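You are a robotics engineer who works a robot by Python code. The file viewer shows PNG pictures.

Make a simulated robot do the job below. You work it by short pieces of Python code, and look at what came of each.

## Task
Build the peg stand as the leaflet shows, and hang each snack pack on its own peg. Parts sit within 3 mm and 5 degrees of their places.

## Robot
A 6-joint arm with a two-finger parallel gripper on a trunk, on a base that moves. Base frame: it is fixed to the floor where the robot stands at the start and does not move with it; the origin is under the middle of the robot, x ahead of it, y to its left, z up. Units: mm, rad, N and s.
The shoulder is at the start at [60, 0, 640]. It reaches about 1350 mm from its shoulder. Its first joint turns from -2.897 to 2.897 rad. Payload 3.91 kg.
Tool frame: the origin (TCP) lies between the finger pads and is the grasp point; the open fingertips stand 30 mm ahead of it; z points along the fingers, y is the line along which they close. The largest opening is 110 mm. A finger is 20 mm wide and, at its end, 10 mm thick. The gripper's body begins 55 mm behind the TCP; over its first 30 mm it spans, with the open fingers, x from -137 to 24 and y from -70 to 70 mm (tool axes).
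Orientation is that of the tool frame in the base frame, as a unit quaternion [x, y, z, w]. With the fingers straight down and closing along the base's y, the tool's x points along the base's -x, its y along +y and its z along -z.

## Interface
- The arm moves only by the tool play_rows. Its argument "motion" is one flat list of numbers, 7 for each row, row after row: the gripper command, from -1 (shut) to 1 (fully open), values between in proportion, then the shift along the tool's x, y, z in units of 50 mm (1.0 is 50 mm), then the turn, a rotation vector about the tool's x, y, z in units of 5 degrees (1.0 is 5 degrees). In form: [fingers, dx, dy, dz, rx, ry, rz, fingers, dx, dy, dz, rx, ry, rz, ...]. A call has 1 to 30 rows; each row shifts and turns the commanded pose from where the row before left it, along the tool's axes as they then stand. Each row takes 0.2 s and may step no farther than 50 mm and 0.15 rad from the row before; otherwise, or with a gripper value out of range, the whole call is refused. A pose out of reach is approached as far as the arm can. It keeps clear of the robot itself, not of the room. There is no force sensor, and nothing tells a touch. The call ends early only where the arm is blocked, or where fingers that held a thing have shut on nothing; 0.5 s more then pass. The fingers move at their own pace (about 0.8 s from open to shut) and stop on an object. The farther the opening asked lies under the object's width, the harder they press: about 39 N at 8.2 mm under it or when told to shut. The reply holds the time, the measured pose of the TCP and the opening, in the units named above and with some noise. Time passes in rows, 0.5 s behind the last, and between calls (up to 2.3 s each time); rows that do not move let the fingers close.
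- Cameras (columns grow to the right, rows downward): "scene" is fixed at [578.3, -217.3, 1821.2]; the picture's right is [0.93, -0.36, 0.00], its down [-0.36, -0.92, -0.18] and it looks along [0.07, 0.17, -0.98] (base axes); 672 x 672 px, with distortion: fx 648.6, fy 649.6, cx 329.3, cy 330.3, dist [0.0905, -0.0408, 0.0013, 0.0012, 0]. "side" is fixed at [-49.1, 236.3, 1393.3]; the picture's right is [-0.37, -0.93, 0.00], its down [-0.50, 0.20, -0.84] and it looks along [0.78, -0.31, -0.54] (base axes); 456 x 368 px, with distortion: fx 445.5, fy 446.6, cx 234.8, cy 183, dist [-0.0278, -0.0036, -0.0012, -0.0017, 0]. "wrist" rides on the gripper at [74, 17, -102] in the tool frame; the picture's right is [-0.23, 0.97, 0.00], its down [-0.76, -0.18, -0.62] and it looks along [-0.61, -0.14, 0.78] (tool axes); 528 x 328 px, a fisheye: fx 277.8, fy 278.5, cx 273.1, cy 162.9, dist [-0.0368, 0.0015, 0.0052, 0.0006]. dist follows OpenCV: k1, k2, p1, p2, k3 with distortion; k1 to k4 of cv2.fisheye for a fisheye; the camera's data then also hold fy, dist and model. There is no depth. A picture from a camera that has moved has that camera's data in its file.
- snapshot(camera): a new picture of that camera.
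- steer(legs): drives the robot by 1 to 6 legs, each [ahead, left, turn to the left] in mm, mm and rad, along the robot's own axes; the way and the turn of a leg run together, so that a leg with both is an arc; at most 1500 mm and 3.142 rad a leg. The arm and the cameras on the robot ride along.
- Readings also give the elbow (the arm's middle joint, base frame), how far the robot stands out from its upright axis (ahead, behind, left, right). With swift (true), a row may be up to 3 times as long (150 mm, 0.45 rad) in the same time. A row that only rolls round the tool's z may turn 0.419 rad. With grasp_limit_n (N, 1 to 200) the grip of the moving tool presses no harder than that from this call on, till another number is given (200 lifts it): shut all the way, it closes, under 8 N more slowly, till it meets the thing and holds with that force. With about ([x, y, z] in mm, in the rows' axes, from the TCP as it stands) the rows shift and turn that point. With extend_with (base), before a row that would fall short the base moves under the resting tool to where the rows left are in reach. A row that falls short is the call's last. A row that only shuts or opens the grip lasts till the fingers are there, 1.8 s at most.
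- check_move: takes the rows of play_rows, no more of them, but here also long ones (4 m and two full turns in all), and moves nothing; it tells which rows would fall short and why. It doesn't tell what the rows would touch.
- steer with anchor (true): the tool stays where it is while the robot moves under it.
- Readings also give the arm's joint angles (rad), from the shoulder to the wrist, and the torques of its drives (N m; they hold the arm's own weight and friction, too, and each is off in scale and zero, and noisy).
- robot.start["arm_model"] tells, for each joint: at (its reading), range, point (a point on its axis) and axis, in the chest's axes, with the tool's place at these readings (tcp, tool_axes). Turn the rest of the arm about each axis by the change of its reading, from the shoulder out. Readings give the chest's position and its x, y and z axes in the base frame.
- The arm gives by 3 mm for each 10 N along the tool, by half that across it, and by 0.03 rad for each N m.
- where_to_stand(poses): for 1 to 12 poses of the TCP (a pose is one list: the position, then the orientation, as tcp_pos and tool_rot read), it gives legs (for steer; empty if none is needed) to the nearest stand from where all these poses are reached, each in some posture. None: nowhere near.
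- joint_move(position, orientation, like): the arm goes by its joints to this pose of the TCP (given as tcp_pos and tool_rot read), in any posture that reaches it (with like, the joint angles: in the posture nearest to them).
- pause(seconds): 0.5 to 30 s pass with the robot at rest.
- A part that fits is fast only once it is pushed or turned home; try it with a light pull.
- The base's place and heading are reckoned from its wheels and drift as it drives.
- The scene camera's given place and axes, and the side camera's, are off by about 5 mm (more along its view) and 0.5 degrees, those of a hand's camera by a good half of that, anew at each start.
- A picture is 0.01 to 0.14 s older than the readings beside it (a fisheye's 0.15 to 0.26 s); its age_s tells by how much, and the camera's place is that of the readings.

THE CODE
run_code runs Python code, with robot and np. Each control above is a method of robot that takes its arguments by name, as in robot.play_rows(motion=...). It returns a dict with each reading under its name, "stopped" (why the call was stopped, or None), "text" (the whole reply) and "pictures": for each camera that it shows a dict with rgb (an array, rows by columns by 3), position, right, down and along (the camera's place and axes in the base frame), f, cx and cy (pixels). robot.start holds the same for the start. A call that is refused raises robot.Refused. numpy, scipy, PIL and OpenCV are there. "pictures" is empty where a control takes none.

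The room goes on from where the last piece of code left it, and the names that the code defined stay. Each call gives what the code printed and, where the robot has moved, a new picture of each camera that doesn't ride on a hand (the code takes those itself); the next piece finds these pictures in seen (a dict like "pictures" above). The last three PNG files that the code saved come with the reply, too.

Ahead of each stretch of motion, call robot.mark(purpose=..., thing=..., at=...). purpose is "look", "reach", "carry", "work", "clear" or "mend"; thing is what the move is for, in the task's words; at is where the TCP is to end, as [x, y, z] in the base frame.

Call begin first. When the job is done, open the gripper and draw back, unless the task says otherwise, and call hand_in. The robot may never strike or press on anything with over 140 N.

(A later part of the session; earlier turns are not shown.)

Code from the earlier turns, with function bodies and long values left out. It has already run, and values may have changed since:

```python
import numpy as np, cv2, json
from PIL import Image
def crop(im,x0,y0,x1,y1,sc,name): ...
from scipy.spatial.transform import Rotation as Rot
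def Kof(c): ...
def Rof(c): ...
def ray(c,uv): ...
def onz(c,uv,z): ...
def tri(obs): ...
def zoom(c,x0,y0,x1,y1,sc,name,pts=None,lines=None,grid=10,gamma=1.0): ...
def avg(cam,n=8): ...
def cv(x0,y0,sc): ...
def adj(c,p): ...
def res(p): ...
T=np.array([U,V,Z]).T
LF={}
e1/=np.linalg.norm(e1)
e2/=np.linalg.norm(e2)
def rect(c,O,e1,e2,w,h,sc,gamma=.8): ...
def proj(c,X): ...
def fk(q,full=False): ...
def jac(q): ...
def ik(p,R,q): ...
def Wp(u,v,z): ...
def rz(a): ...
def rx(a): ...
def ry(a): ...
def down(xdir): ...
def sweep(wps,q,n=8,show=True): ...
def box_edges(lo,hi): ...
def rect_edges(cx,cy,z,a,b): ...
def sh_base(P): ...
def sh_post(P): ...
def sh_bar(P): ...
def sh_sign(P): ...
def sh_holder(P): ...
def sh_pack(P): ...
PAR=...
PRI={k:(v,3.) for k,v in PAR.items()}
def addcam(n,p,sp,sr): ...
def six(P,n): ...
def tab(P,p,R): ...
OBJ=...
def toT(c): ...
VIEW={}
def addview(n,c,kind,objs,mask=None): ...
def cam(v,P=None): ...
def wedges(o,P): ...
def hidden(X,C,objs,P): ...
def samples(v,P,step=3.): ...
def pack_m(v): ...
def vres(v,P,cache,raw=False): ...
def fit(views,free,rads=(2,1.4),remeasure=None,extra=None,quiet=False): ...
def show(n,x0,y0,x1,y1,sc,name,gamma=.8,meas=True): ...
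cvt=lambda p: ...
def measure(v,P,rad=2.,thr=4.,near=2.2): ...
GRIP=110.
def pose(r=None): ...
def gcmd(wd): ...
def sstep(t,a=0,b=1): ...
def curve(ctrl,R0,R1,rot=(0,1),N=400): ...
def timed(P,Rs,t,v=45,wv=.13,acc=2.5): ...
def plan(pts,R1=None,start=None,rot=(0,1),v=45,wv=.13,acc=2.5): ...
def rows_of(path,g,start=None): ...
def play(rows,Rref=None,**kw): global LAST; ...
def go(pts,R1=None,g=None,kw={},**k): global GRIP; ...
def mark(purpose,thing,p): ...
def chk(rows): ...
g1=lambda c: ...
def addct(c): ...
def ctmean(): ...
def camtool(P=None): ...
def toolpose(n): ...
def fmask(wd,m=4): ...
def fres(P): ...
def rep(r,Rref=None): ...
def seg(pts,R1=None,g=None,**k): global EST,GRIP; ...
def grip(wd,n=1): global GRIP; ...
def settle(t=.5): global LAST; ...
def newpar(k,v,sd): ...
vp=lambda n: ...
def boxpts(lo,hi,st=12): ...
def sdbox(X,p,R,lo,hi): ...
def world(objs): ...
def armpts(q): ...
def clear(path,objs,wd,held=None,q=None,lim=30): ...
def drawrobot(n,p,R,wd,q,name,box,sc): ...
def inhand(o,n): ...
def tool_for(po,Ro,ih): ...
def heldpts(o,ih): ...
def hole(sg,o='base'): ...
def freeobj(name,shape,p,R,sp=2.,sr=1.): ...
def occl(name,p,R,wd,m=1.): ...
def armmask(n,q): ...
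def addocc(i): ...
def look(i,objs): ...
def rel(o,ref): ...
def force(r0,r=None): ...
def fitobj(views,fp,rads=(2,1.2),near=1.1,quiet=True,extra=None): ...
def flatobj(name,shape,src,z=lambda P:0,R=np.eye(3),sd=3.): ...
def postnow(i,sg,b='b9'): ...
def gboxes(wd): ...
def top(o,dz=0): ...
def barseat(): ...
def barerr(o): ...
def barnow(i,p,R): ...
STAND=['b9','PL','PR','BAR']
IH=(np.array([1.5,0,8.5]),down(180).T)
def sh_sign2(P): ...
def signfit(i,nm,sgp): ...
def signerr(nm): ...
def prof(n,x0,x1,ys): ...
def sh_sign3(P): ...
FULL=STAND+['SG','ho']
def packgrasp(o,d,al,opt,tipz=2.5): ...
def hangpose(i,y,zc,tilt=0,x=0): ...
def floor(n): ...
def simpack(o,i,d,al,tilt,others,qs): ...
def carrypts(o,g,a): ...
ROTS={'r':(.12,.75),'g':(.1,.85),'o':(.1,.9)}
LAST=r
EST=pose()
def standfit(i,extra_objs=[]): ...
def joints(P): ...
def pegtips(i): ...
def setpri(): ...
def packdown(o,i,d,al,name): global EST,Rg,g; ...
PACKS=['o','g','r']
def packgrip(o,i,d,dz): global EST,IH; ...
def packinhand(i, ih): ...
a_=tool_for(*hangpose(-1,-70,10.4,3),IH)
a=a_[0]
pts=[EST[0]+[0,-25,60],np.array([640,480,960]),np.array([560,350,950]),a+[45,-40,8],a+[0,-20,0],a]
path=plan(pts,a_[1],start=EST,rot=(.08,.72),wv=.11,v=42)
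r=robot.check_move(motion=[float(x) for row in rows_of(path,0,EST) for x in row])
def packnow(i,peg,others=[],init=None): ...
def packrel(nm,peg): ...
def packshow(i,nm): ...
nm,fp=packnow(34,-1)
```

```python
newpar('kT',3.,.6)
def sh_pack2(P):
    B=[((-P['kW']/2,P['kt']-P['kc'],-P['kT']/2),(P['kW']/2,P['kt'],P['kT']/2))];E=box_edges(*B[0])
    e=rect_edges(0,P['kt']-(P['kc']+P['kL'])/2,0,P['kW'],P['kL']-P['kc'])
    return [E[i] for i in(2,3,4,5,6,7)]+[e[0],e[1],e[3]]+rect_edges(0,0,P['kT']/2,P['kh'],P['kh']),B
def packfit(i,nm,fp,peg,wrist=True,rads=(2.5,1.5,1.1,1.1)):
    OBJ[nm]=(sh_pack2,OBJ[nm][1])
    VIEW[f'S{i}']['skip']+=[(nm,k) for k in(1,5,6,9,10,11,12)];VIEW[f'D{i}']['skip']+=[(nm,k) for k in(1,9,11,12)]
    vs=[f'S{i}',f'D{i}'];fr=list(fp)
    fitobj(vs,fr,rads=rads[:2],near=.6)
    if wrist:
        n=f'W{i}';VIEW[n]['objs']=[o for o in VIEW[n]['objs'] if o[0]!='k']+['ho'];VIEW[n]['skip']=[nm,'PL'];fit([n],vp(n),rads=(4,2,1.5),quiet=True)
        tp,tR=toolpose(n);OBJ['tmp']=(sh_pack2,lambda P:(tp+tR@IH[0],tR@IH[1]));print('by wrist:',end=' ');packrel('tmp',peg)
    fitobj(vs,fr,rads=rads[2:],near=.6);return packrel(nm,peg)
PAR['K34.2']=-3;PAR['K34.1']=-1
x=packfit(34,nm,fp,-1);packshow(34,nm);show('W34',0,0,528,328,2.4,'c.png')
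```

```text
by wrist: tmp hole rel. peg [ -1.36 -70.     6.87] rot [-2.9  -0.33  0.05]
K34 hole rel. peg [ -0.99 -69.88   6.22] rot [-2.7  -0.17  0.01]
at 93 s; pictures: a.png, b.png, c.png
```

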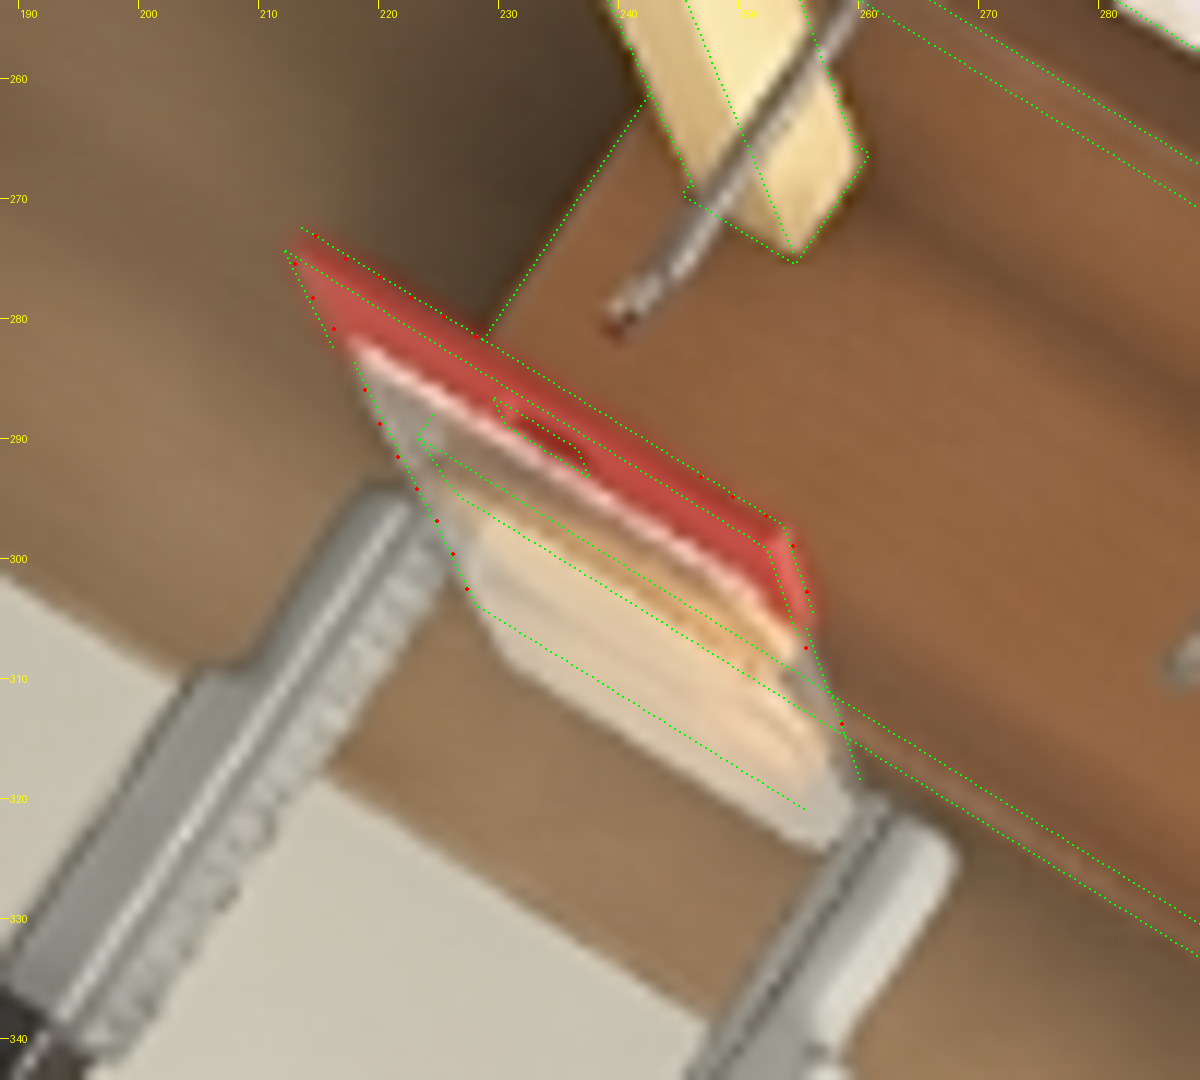

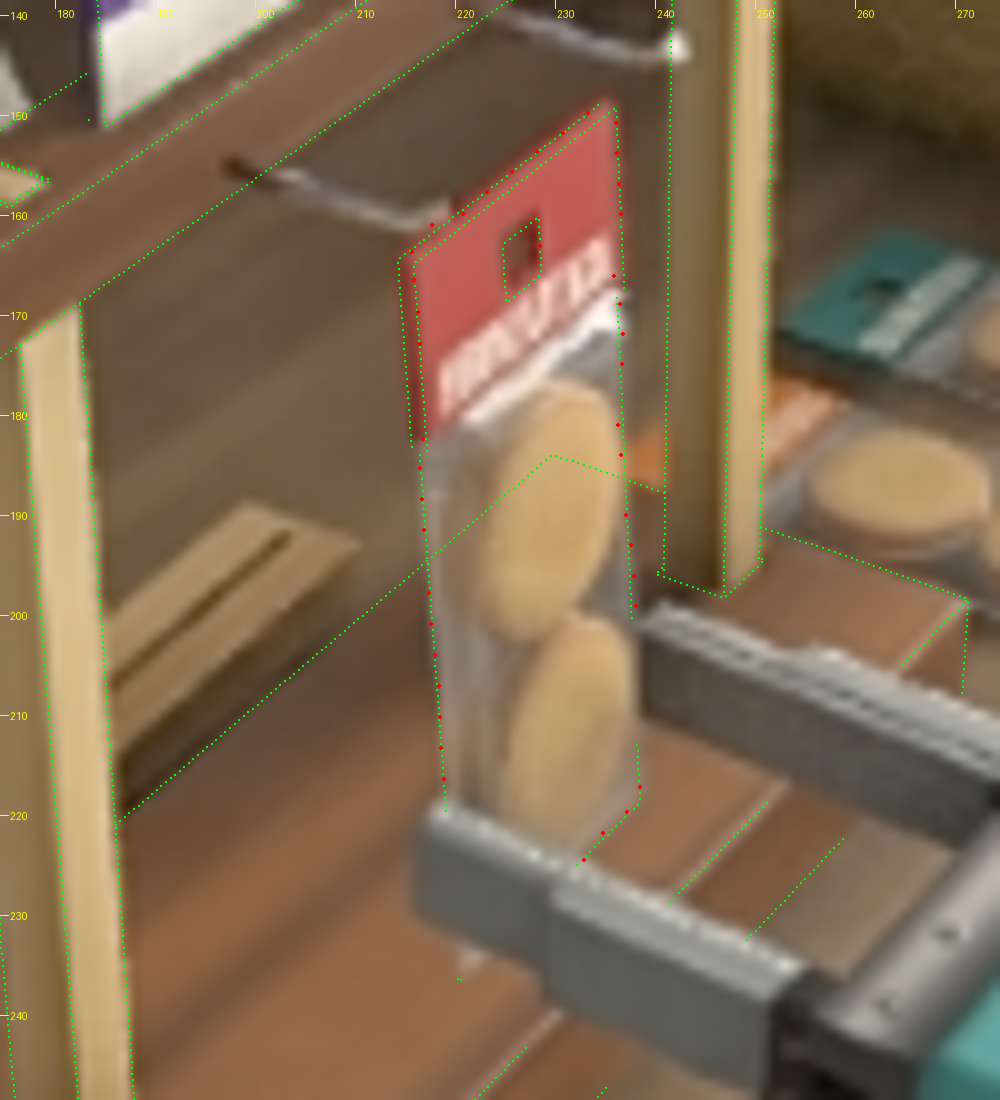

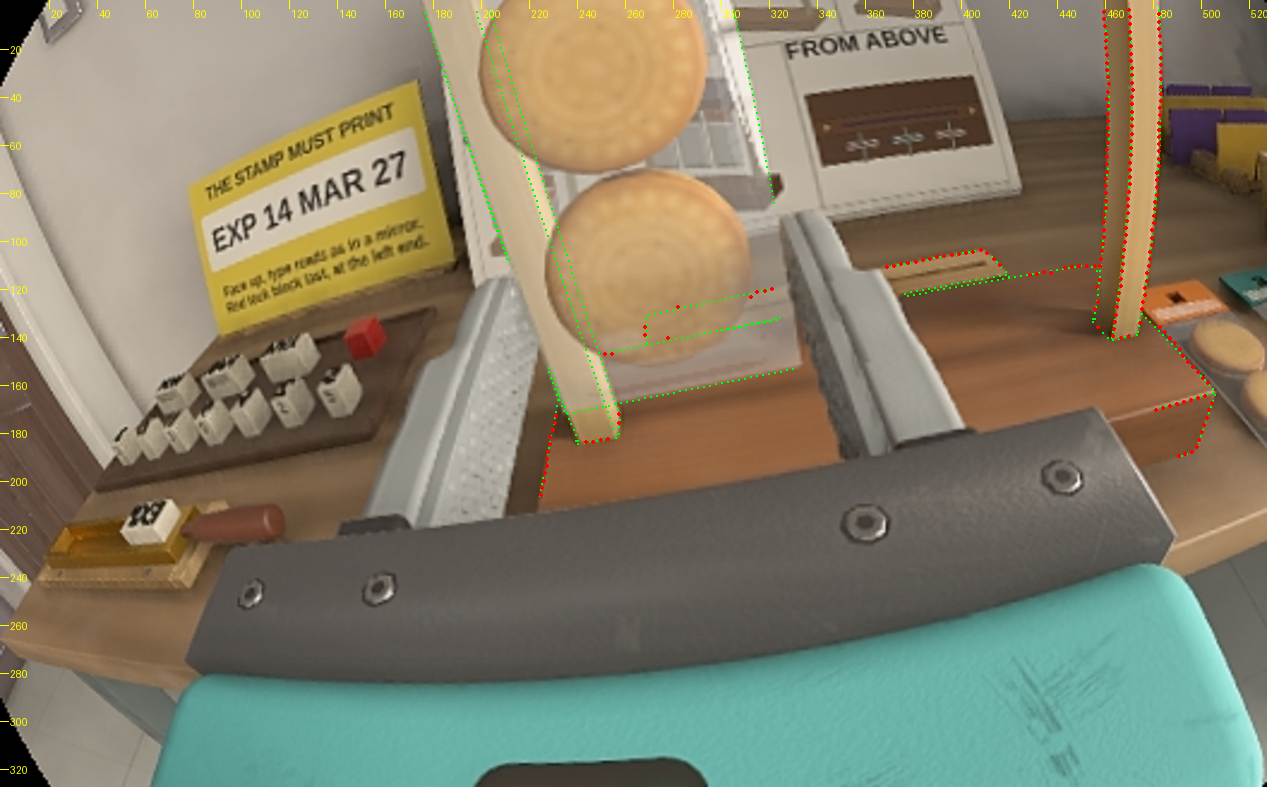

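```python
def thread(peg,yend,tilt,x=0.,zend=3.2):
    global EST
    ys=[(-67,9.0),(-63.5,10.3),(-60,10.3),(-57,9.6),(-54,7.9),(-51,6.4),(-47,5.6),(-42,5.4),(-37,5.),(yend-1.5,4.2),(yend,zend)]
    path=[tool_for(*hangpose(peg,y,z,tilt,x),IH)+(0,) for y,z in ys];rows=rows_of(path,0,EST)
    r=robot.check_move(motion=[float(x) for row in rows for x in row]);print(r['text']);assert 'every row is in reach' in r['text']
    EST=path[-1][:2];return rows
p1,R1=OBJ['K34'][1](PAR);p2,R2=OBJ['tmp'][1](PAR)
EST=tool_for(.7*p1+.3*p2,Rot.from_matrix([R1,R2]).mean().as_matrix(),IH);R0=LAST
rows=thread(-1,-31,3)
mark('carry','red snack pack',EST[0])
play(rows);settle();print(force(R0))
nm,fp=packnow(35,-1);x=packfit(35,nm,fp,-1);packshow(35,nm)
c=cam('W17');O=(LF['iBL']+e1*258+e2*5)@T
Image.fromarray(rect(c,O,e1@T,e2@T,150,80,9)).save('c.png')
```

```text
every row is in reach
t 95.2 p [313.32 447.28 920.1 ] p-est [-1.43 -2.3   0.12] dR [ 0.16 -0.6  -0.06] w 59.4 stop None 
  q [-0.412, -0.082, 0.0, 2.367, 2.836, 0.794, 0.23] tau [0.93, -15.97, 1.3, -18.3, 0.11, 1.59, 0.09]
t 95.7 p [313.32 447.28 919.9 ] p-est [-1.43 -2.3  -0.08] dR [ 0.14 -0.68 -0.13] w 59.4 stop None 
  q [-0.412, -0.082, 0.0, 2.367, 2.836, 0.794, 0.23] tau [0.63, -15.68, 1.33, -18.46, 0.16, 1.44, 0.1]
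[ 0.4   5.58 -1.97]
by wrist: tmp hole rel. peg [  0.8  -30.46   4.24] rot [-3.   -0.24 -0.08]
K35 hole rel. peg [  0.7  -31.21   2.81] rot [-2.8  -0.17 -0.09]
at 96 s; pictures: scene, side, a.png, b.png, c.png
```

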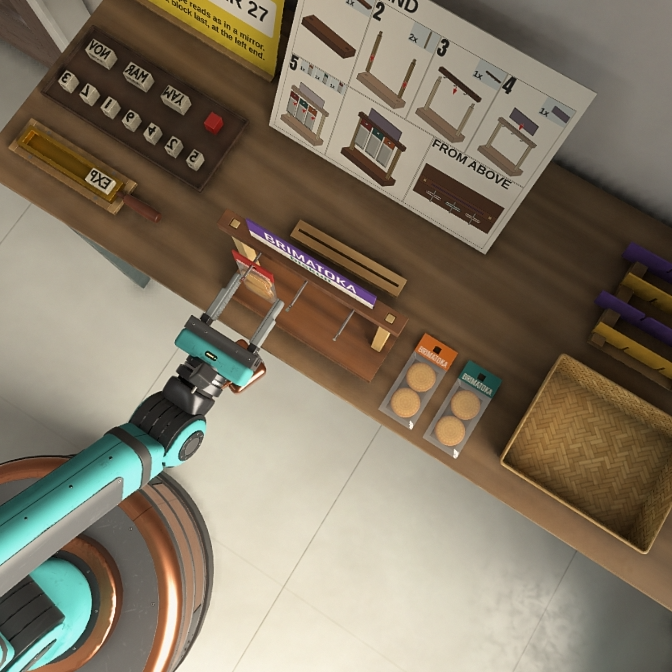

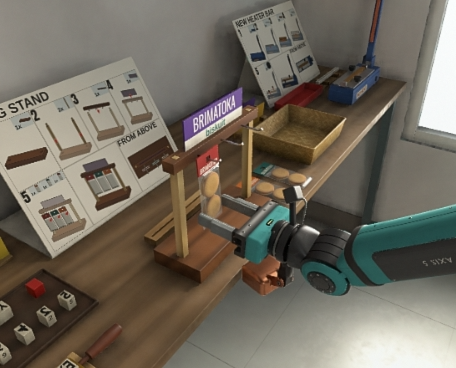

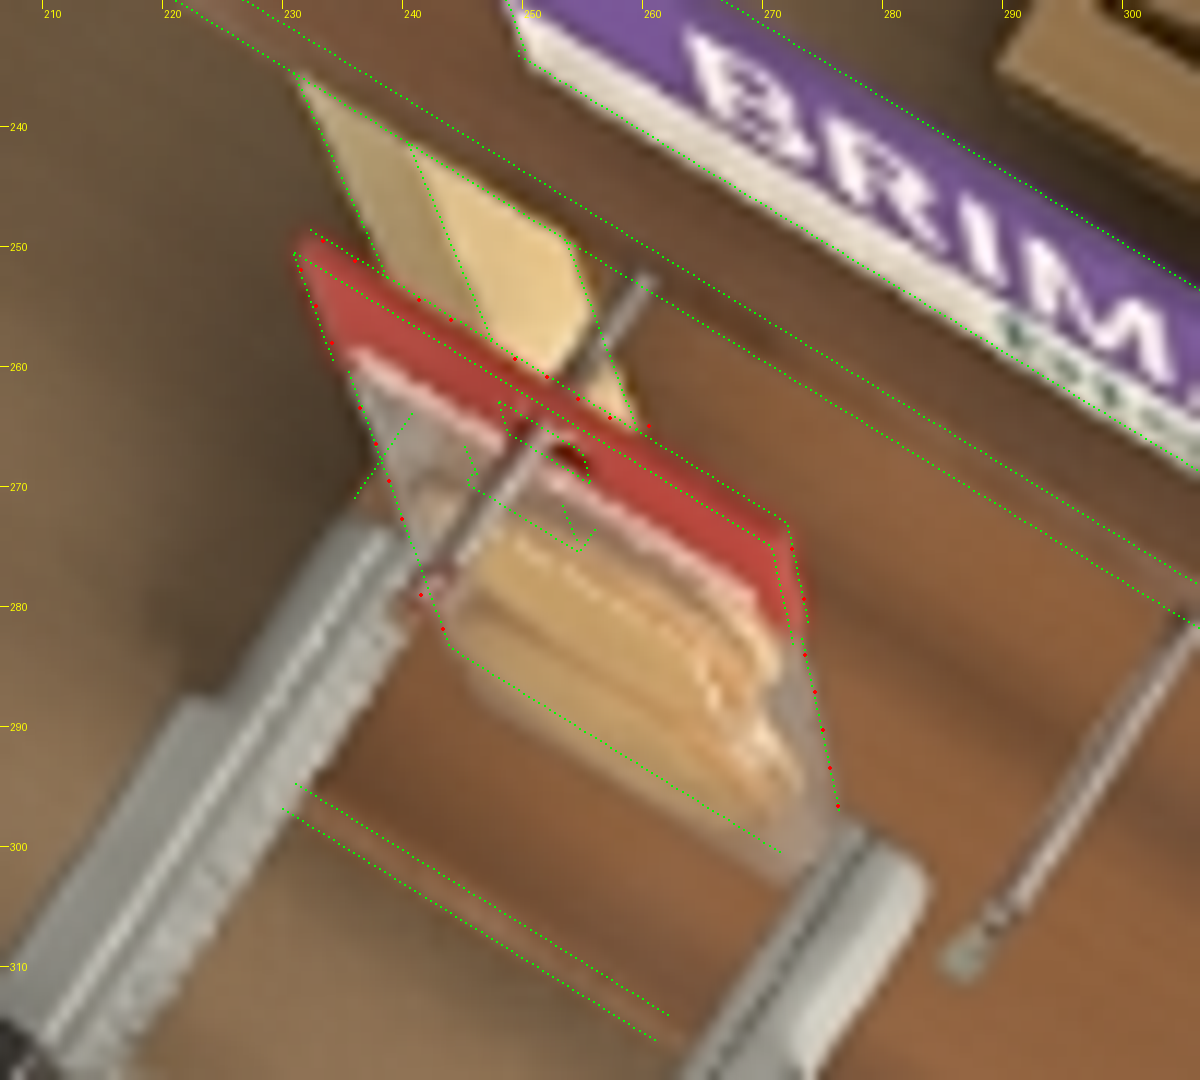

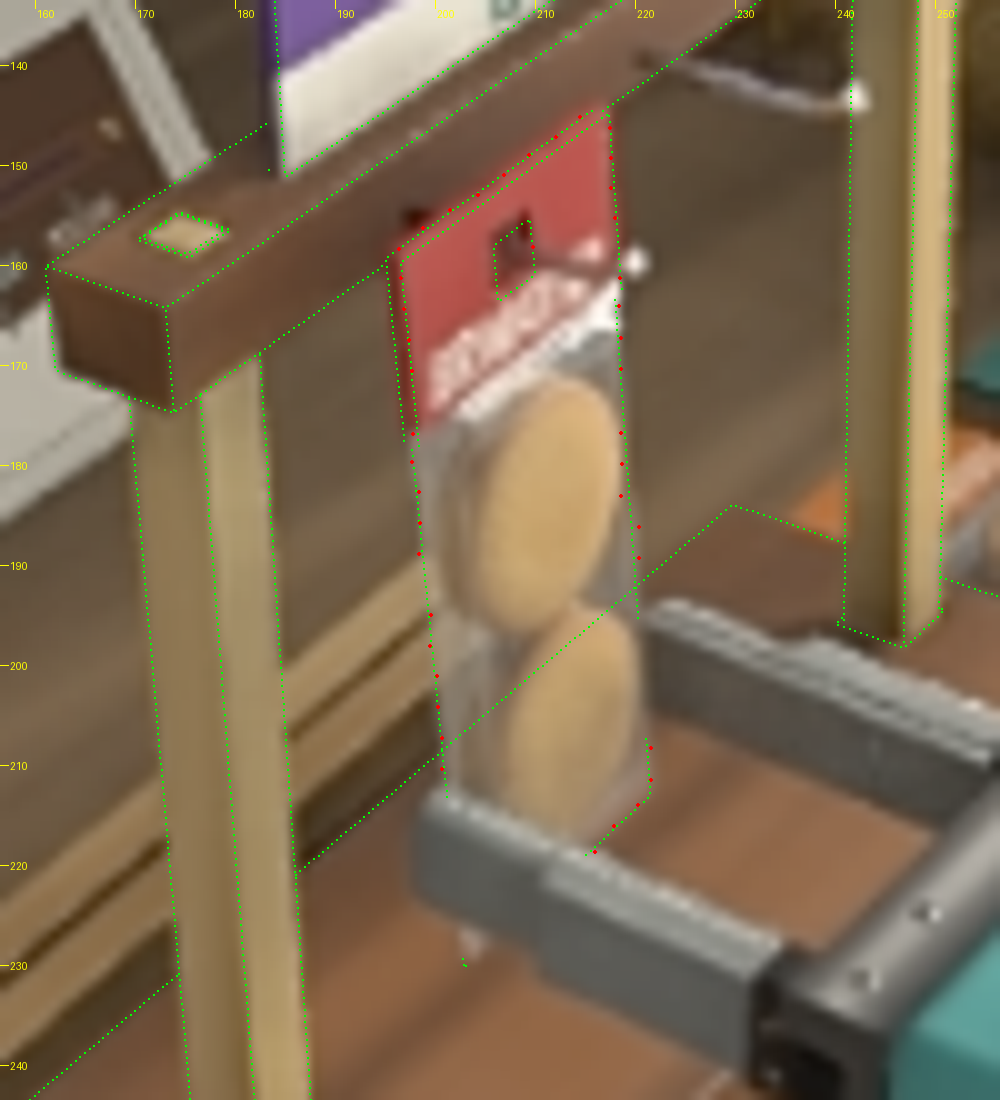

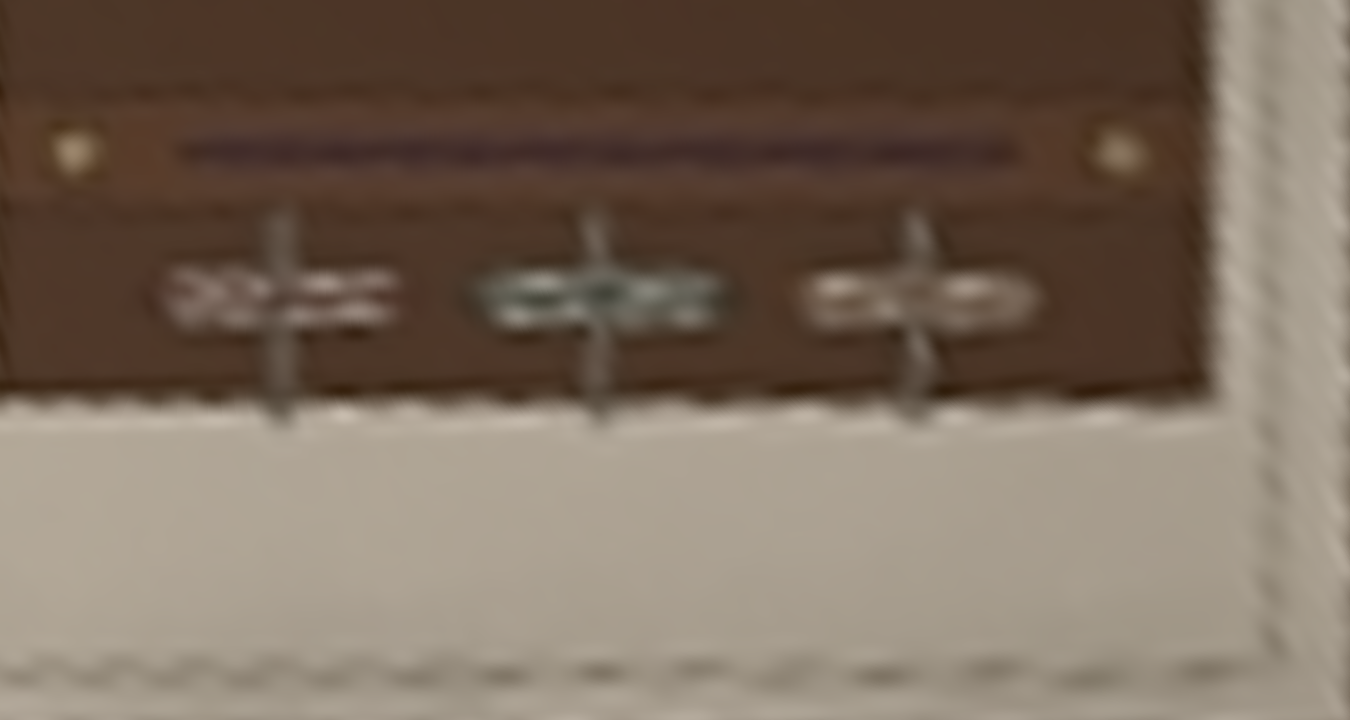

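```python
back=EST[0]+[0,-28,0]
mark('clear','red snack pack',back)
play(seg([EST[0]+[-.8,0,-.7]],v=3,acc=1)+grip(0)+grip(68)+seg([back],v=14,acc=1.5))
def hung(i,peg,y=-31,others=[]):
    nm,fp=packnow(i,peg,others,hangpose(peg,y,2))
    for k in fp[3:]:PRI[k]=(0,4)
    packfit(i,nm,fp,peg,wrist=False,rads=(2.5,2,1.5,1.1,1.1));return nm
nm=hung(36,-1);packshow(36,nm)
fr=[]
for k in range(5):
    fr.append(avg('scene',3)['rgb'][235:315,215:295]);LAST=robot.pause(seconds=.5)
Image.fromarray(np.hstack(fr).astype(np.uint8)).resize((1600,320),Image.BICUBIC).save('c.png')
print([np.abs(a-b).mean().round(2) for a,b in zip(fr[:-1],fr[1:])])
```

```text
t 97.8 p [312.56 418.46 921.4 ] p-est [-2.18 -3.12  1.42] dR [ 0.06 -0.64 -0.31] w 68.2 stop None 
  q [-0.398, -0.131, 0.0, 2.412, 2.815, 0.792, 0.246] tau [0.53, -13.74, 1.23, -18.4, -0.01, 1.36, 0.24]
K36 hole rel. peg [ -1.04 -31.09   0.63] rot [ 0.4   0.47 -0.19]
[np.float64(1.12), np.float64(0.89), np.float64(0.52), np.float64(0.51)]
at 100 s; pictures: scene, side, a.png, b.png, c.png
```

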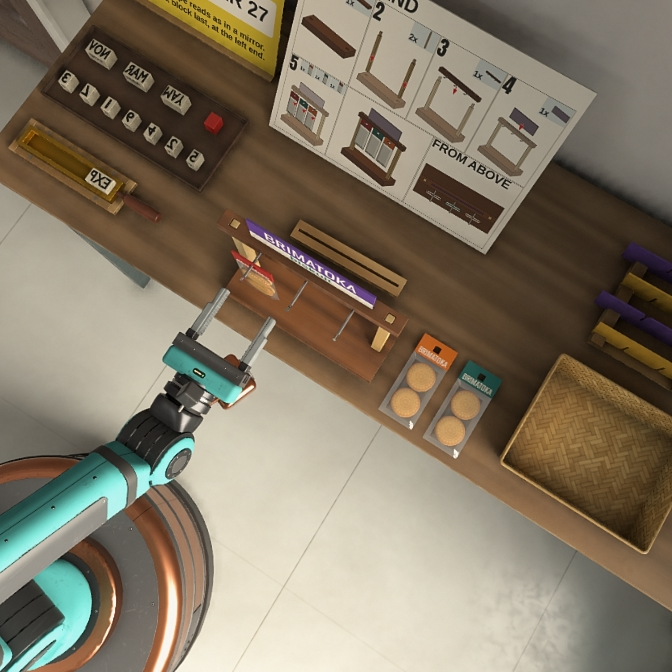

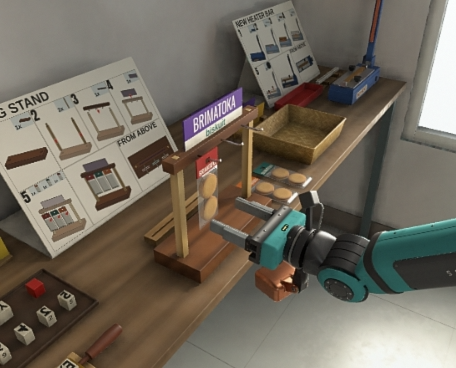

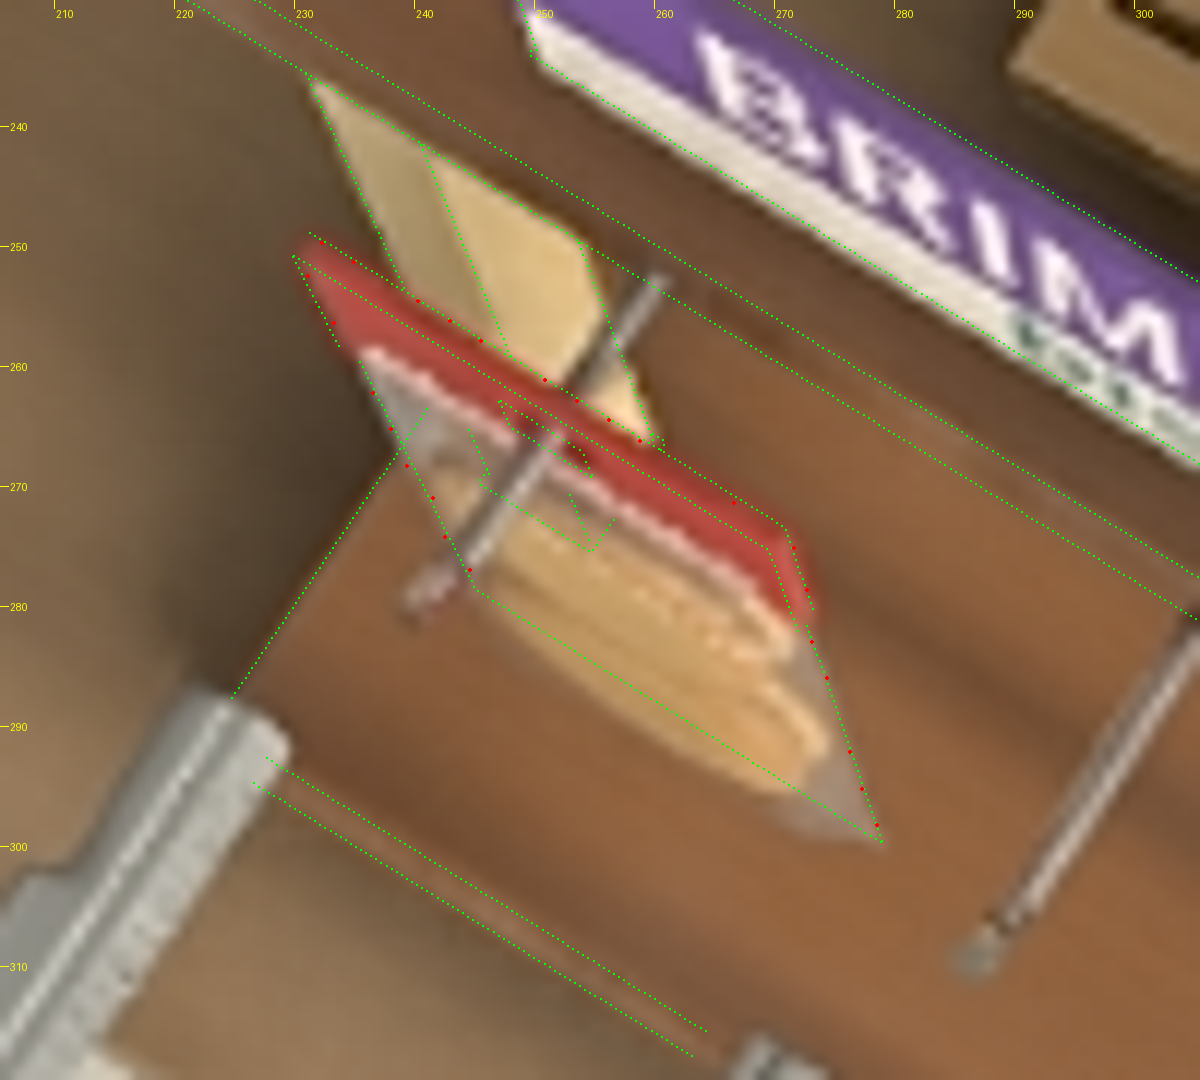

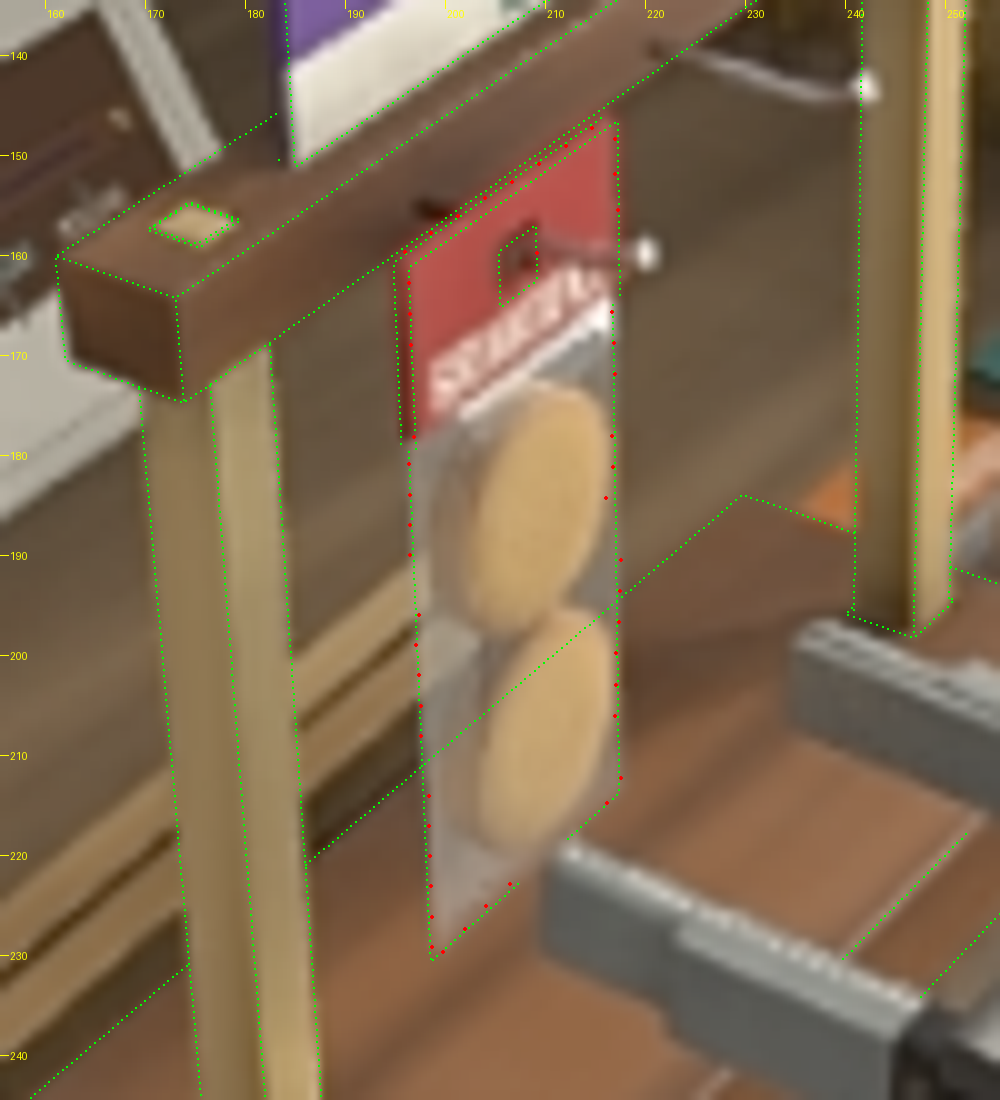

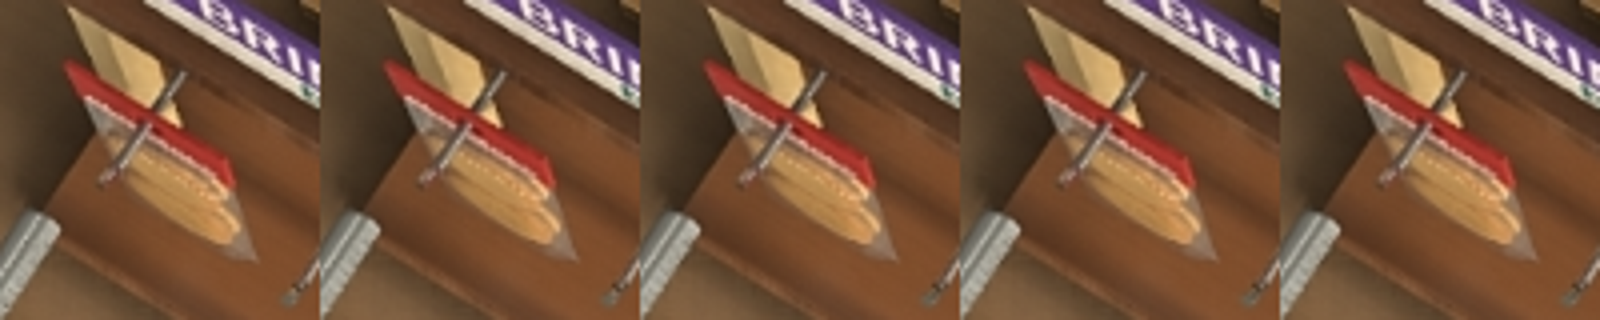

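```python
OBJ['RED']=(sh_pack,OBJ['K36'][1]);PACKS=['o','g']
g,Rg=packgrasp('g',100,0,90,2.);hov=g+[0,0,40]
pts=[EST[0]+[30,-35,10],np.array([560,370,975]),hov+[0,-15,70],hov]
path=plan(pts,Rg,start=EST,rot=(.15,.92),wv=.12)
q=clear(path,FULL+['o','g','RED'],68,lim=50);clear(plan([g],Rg,start=(hov,Rg)),FULL+['o','RED'],68,q=q,lim=50)
r=robot.check_move(motion=[float(x) for row in rows_of(path,68,EST) for x in row]);print(r['text'])
```

```text
rows 19 margin 0.10 step 0.30 [-0.03  0.35  0.    1.49  0.01  1.3   2.54] [((24.2, 1.0), ('F+', 'basket')), ((29.2, 1.0), ('f+', 'g0')), ((29.3, 1.0), ('f-', 'g0')), ((29.5, 1.0), ('f-', 'o0')), ((29.8, 1.0), ('f+', 'basket')), ((31.2, 0.03), ('f-', 'RED0')), ((34.4, 0.03), ('f+', 'RED0')), ((39.2, 1.0), ('f+', 'table')), ((39.7, 1.0), ('f-', 'table'))]
rows 3 margin 0.46 step 0.04 [-0.03  0.37  0.    1.54  0.01  1.23  2.54] [((-0.8, 1.0), ('f+', 'table')), ((-0.3, 1.0), ('f-', 'table')), ((5.7, 0.85), ('f-', 'o0')), ((16.0, 1.0), ('F-', 'o0')), ((22.5, 0.92), ('F+', 'basket')), ((26.1, 1.0), ('F+', 'table')), ((26.7, 1.0), ('F-', 'table')), ((28.4, 1.0), ('body', 'basket')), ((29.7, 0.23), ('f+', 'basket'))]
every row is in reach
at 100 s; pictures: scene, side
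```

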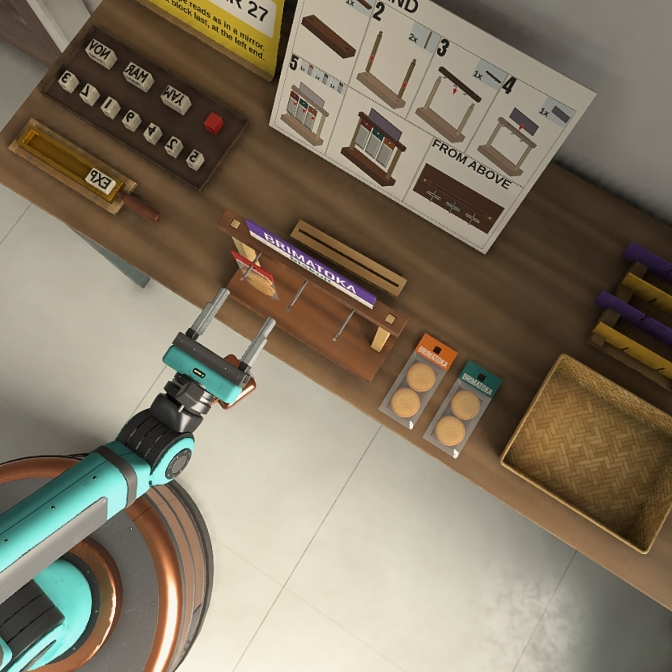

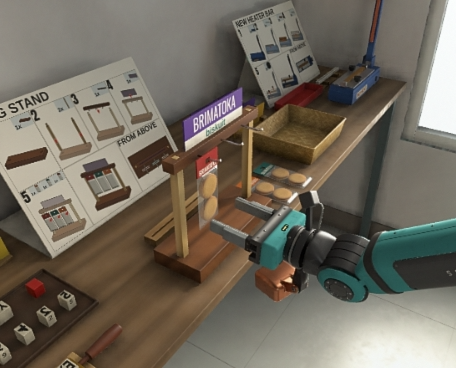

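```python
mark('reach','green snack pack',g)
play(seg(pts,Rg,g=68,rot=(.15,.92),wv=.12));settle()
for n in('W30','W31','W32','W34','W35'):print(n,np.array([PAR[k] for k in vp(n)]))
MEAN=np.mean([[PAR[k] for k in vp(n)] for n in('W30','W31','W32')],0)
def setpri():
    for k in PAR:
        if k[0]=='W' and '_' in k:
            i=int(k[1:k.index('_')]);j=int(k[-1])
            if i>=37:
                PRI[k]=(MEAN[j],1.2 if j<3 else .15)
                if PAR[k]==0:PAR[k]=MEAN[j]
look(37,STAND+['SG','ho']+PACKS)
fit(['W37'],vp('W37'),rads=(5,3,1.5));tp,tR=toolpose('W37');print(tp-EST[0],np.degrees(Rot.from_matrix(tR@EST[1].T).as_rotvec()),np.array([PAR[k] for k in vp('W37')]))
show('W37',0,0,528,328,2.6,'a.png')
```

```text
t 104.9 p [660.66 454.21 874.1 ] p-est [-0.45 -2.05  3.57] dR [-0.09 -0.43 -0.15] w 68.2 stop None 
  q [-0.03, 0.337, 0.0, 1.504, 0.0, 1.292, 2.552] tau [0.58, -41.89, 1.38, -20.41, -0.22, 0.11, 0.14]
t 105.4 p [660.72 454.29 874.1 ] p-est [-0.39 -1.97  3.57] dR [-0.09 -0.43 -0.15] w 68.2 stop None 
  q [-0.03, 0.337, 0.0, 1.504, 0.0, 1.292, 2.552] tau [0.55, -42.08, 0.89, -20.26, -0.18, 0.12, 0.1]
W30 [ 0.55  2.26 -1.81 -0.17  0.58 -0.06]
W31 [ 1.3   0.07 -1.22 -0.27  0.38 -0.07]
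W32 [ 2.08 -0.27 -2.09 -0.02  0.69  0.1 ]
W34 [ 0.49  3.55  2.35 -0.15  0.25  0.17]
W35 [ 0.36  3.17  1.33 -0.12  0.46  0.2 ]
{'W37': (390, 0.28)}

[ 0.5  -2.29  0.77] [-0.16  0.09 -0.4 ] [ 0.52 -0.27 -1.69 -0.27  0.62 -0.17]
at 105 s; pictures: scene, side, a.png
```

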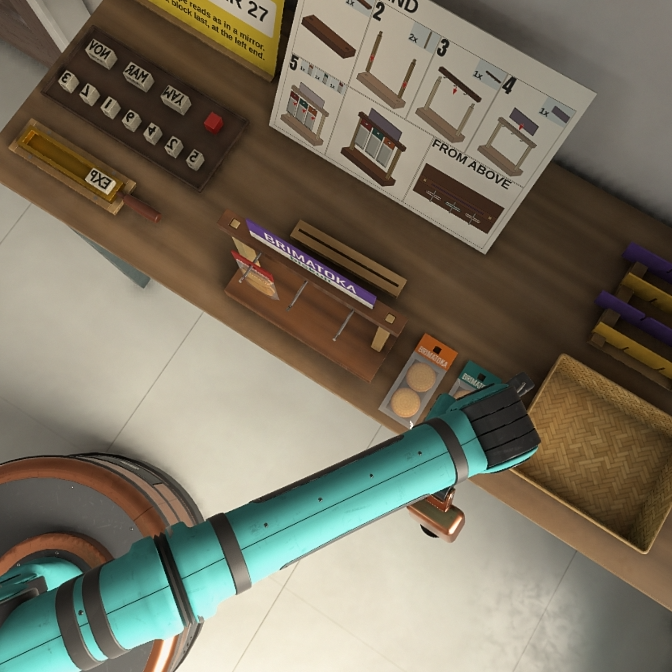

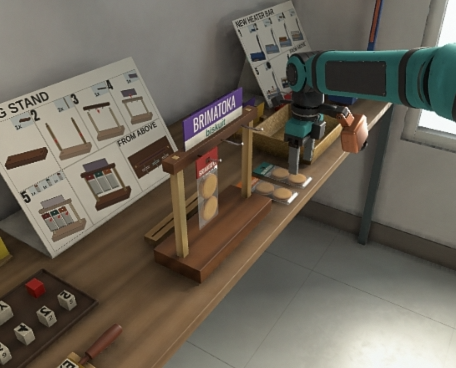

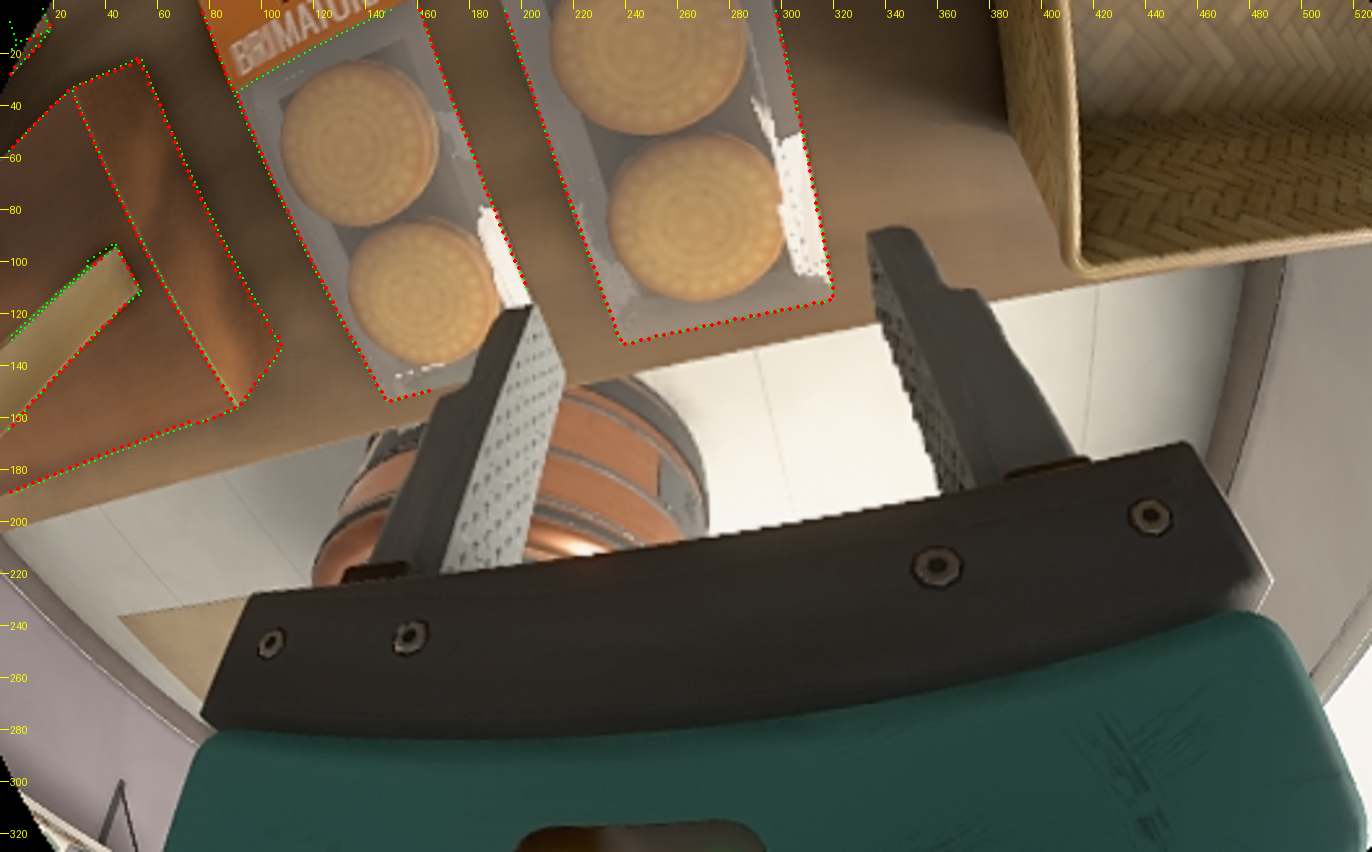

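```python
EST=toolpose('W37');g,Rg=packgrasp('g',100,0,90,1.7);R0=LAST
def packgrip2(o,i,d,rows):
    global EST,IH
    play(rows+grip(GRIP)+grip(0),grasp_limit_n=15);settle();print('F',force(R0))
    nm=f'{o}{i}';fp=freeobj(nm,sh_pack,*OBJ[o][1](PAR),1.5,.7)
    look(i,STAND+['SG','ho',nm]+[k for k in PACKS if k!=o])
    fit([f'W{i}'],vp(f'W{i}'),rads=(7,4,2),quiet=True);fit([f'W{i}'],vp(f'W{i}')+fp,rads=(3,1.5),quiet=True)
    IH=inhand(nm,f'W{i}');print('edge points in tool',[IH[0]+IH[1]@[sx*30,-d,0] for sx in(-1,1)],IH[0],np.degrees(Rot.from_matrix(down(90)@IH[1]).as_rotvec()),rel(nm,OBJ[o][1](PAR)))
    print(toolpose(f'W{i}')[0]-EST[0]);EST=toolpose(f'W{i}');show(f'W{i}',0,0,528,328,2.6,'a.png')
mark('reach','green snack pack',g)
packgrip2('g',38,100,seg([g+[0,0,22],g],Rg,v=14))
a_=tool_for(*hangpose(0,-70,12.5,8),IH);a=a_[0]
pts=[EST[0]+[0,0,60],EST[0]+[-5,-70,115],a+[45,-45,8],a+[0,-20,0],a]
path=plan(pts,a_[1],start=EST,rot=(.1,.8),wv=.11,v=42)
clear(path,FULL+['o','RED'],60,heldpts('g',IH),lim=45);print(robot.check_move(motion=[float(x) for row in rows_of(path,0,EST) for x in row])['text'])
```

```text
t 107.4 p [659.92 455.89 832.7 ] p-est [-1.19 -0.37  2.47] dR [-0.12 -0.53  0.21] w 59.4 stop None 
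  q [-0.031, 0.356, 0.0, 1.552, 0.0, 1.227, 2.545] tau [-0.13, -42.95, 1.13, -20.05, -0.25, 0.3, 0.13]
t 107.9 p [659.82 456.09 832.7 ] p-est [-1.29 -0.17  2.47] dR [-0.12 -0.53  0.21] w 59.3 stop None 
  q [-0.031, 0.356, 0.0, 1.552, 0.0, 1.227, 2.545] tau [0.5, -42.75, 0.88, -19.76, -0.22, 0.21, 0.12]
F [ 0.56  0.87 -0.13]
edge points in tool [array([  0.02, -29.1 ,  26.77]), array([ 0.3 , 30.9 , 26.57])] [100.16   0.43  26.4 ] [ 0.16 -0.19  0.27] (array([-0.18,  0.63, -1.23]), array([-0.34,  0.02,  0.61]))
[0.09 0.7  0.34]
rows 19 margin 0.22 step 0.23 [-0.22 -0.17  0.    2.33  2.34  0.59  0.65] [((7.0, 1.0), ('held', 'peg0')), ((7.6, 0.03), ('held', 'table')), ((9.7, 0.03), ('f-', 'o0')), ((11.2, 0.03), ('f+', 'table')), ((12.0, 0.03), ('f-', 'table')), ((19.9, 0.03), ('held', 'o0')), ((26.6, 0.03), ('F+', 'basket')), ((27.8, 0.66), ('held', 'peg1')), ((28.4, 0.03), ('F-', 'o0')), ((29.5, 0.51), ('held', 'BAR0')), ((30.1, 1.0), ('held', 'RED0')), ((33.8, 0.03), ('f+', 'basket')), ((38.2, 0.03), ('F+', 'table')), ((38.6, 1.0), ('held', 'peg-1'))]
every row is in reach
at 108 s; pictures: scene, side, a.png
```

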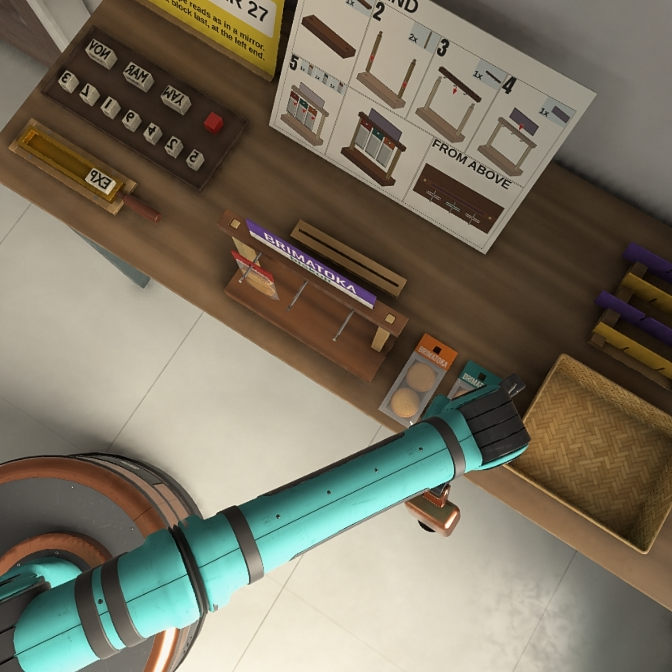

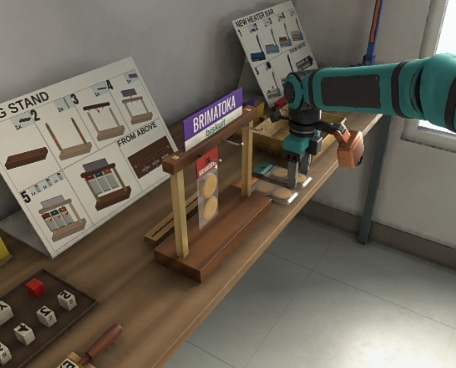

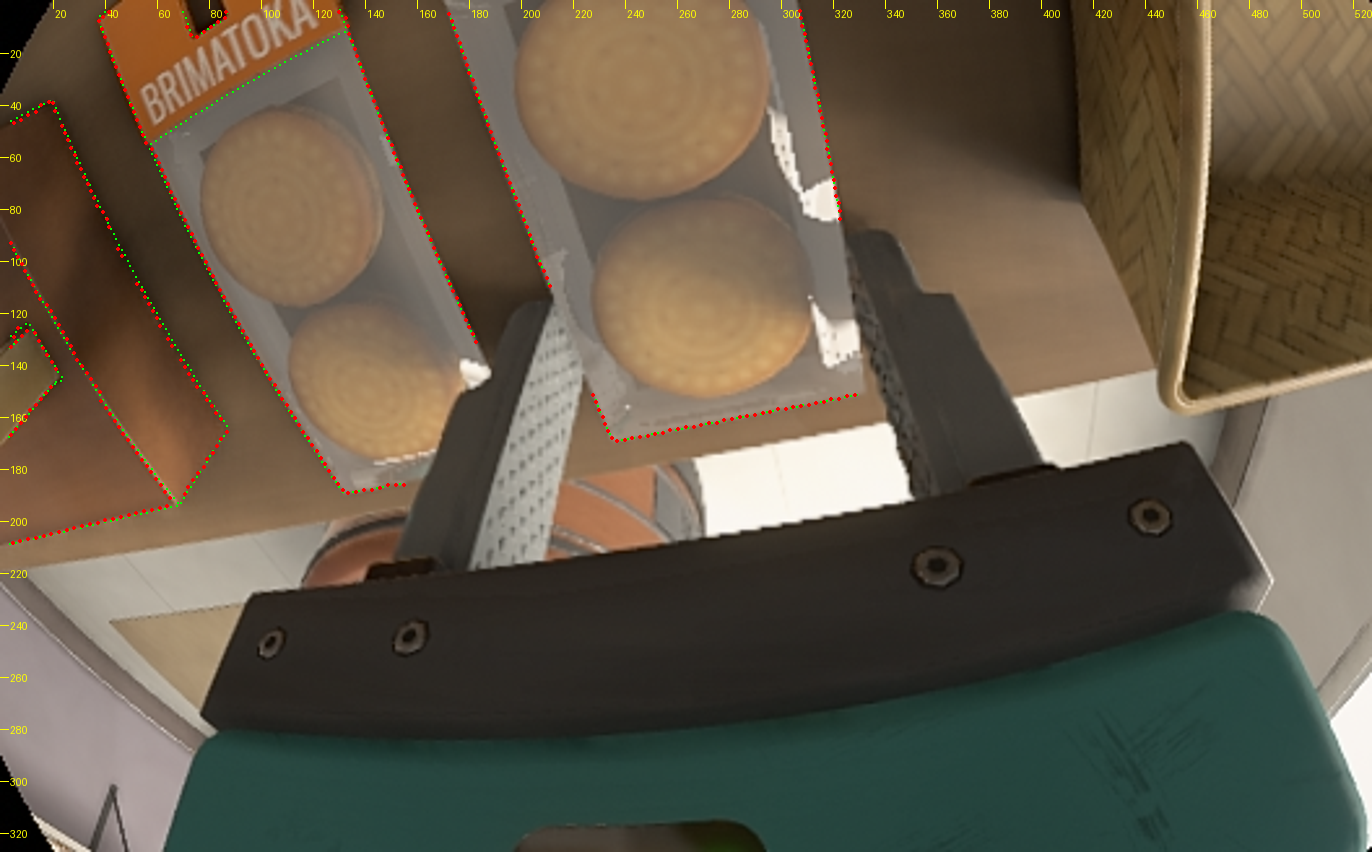

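```python
mark('carry','green snack pack',tool_for(*hangpose(0,-32,1.5,8),IH)[0])
play(seg(pts,a_[1],rot=(.1,.8),wv=.11,v=42));settle()
MEAN0=MEAN.copy();MEAN1=np.mean([[PAR[k] for k in vp(n)] for n in('W34','W35')],0);MEAN=MEAN1
def initpack():
    p,R=pose();R=ry(.45)@R;p=p+[2.4,2.,0];return p+R@IH[0],R@IH[1]
nm,fp=packnow(39,0,['K36'],initpack());x=packfit(39,nm,fp,0);packshow(39,nm);show('W39',0,0,528,328,2.4,'c.png')
```

```text
t 112.3 p [381.27 398.38 933.4 ] p-est [-2.94 -2.86 -2.16] dR [ 0.51 -0.65  0.3 ] w 59.3 stop None 
  q [-0.225, -0.178, 0.0, 2.346, 2.361, 0.602, 0.62] tau [1.21, -11.36, 0.76, -19.47, 0.33, 1.36, 0.16]
t 112.8 p [381.59 398.64 933.4 ] p-est [-2.62 -2.6  -2.16] dR [ 0.59 -0.69  0.12] w 59.3 stop None 
  q [-0.223, -0.178, 0.0, 2.346, 2.361, 0.602, 0.62] tau [1.3, -11.32, 0.64, -19.52, 0.29, 1.21, 0.05]
by wrist: tmp hole rel. peg [ -2.1  -71.24  11.86] rot [-7.58 -0.26  0.15]
K39 hole rel. peg [ -0.98 -70.83   9.52] rot [-7.38 -0.12  0.33]
at 113 s; pictures: scene, side, a.png, b.png, c.png
```

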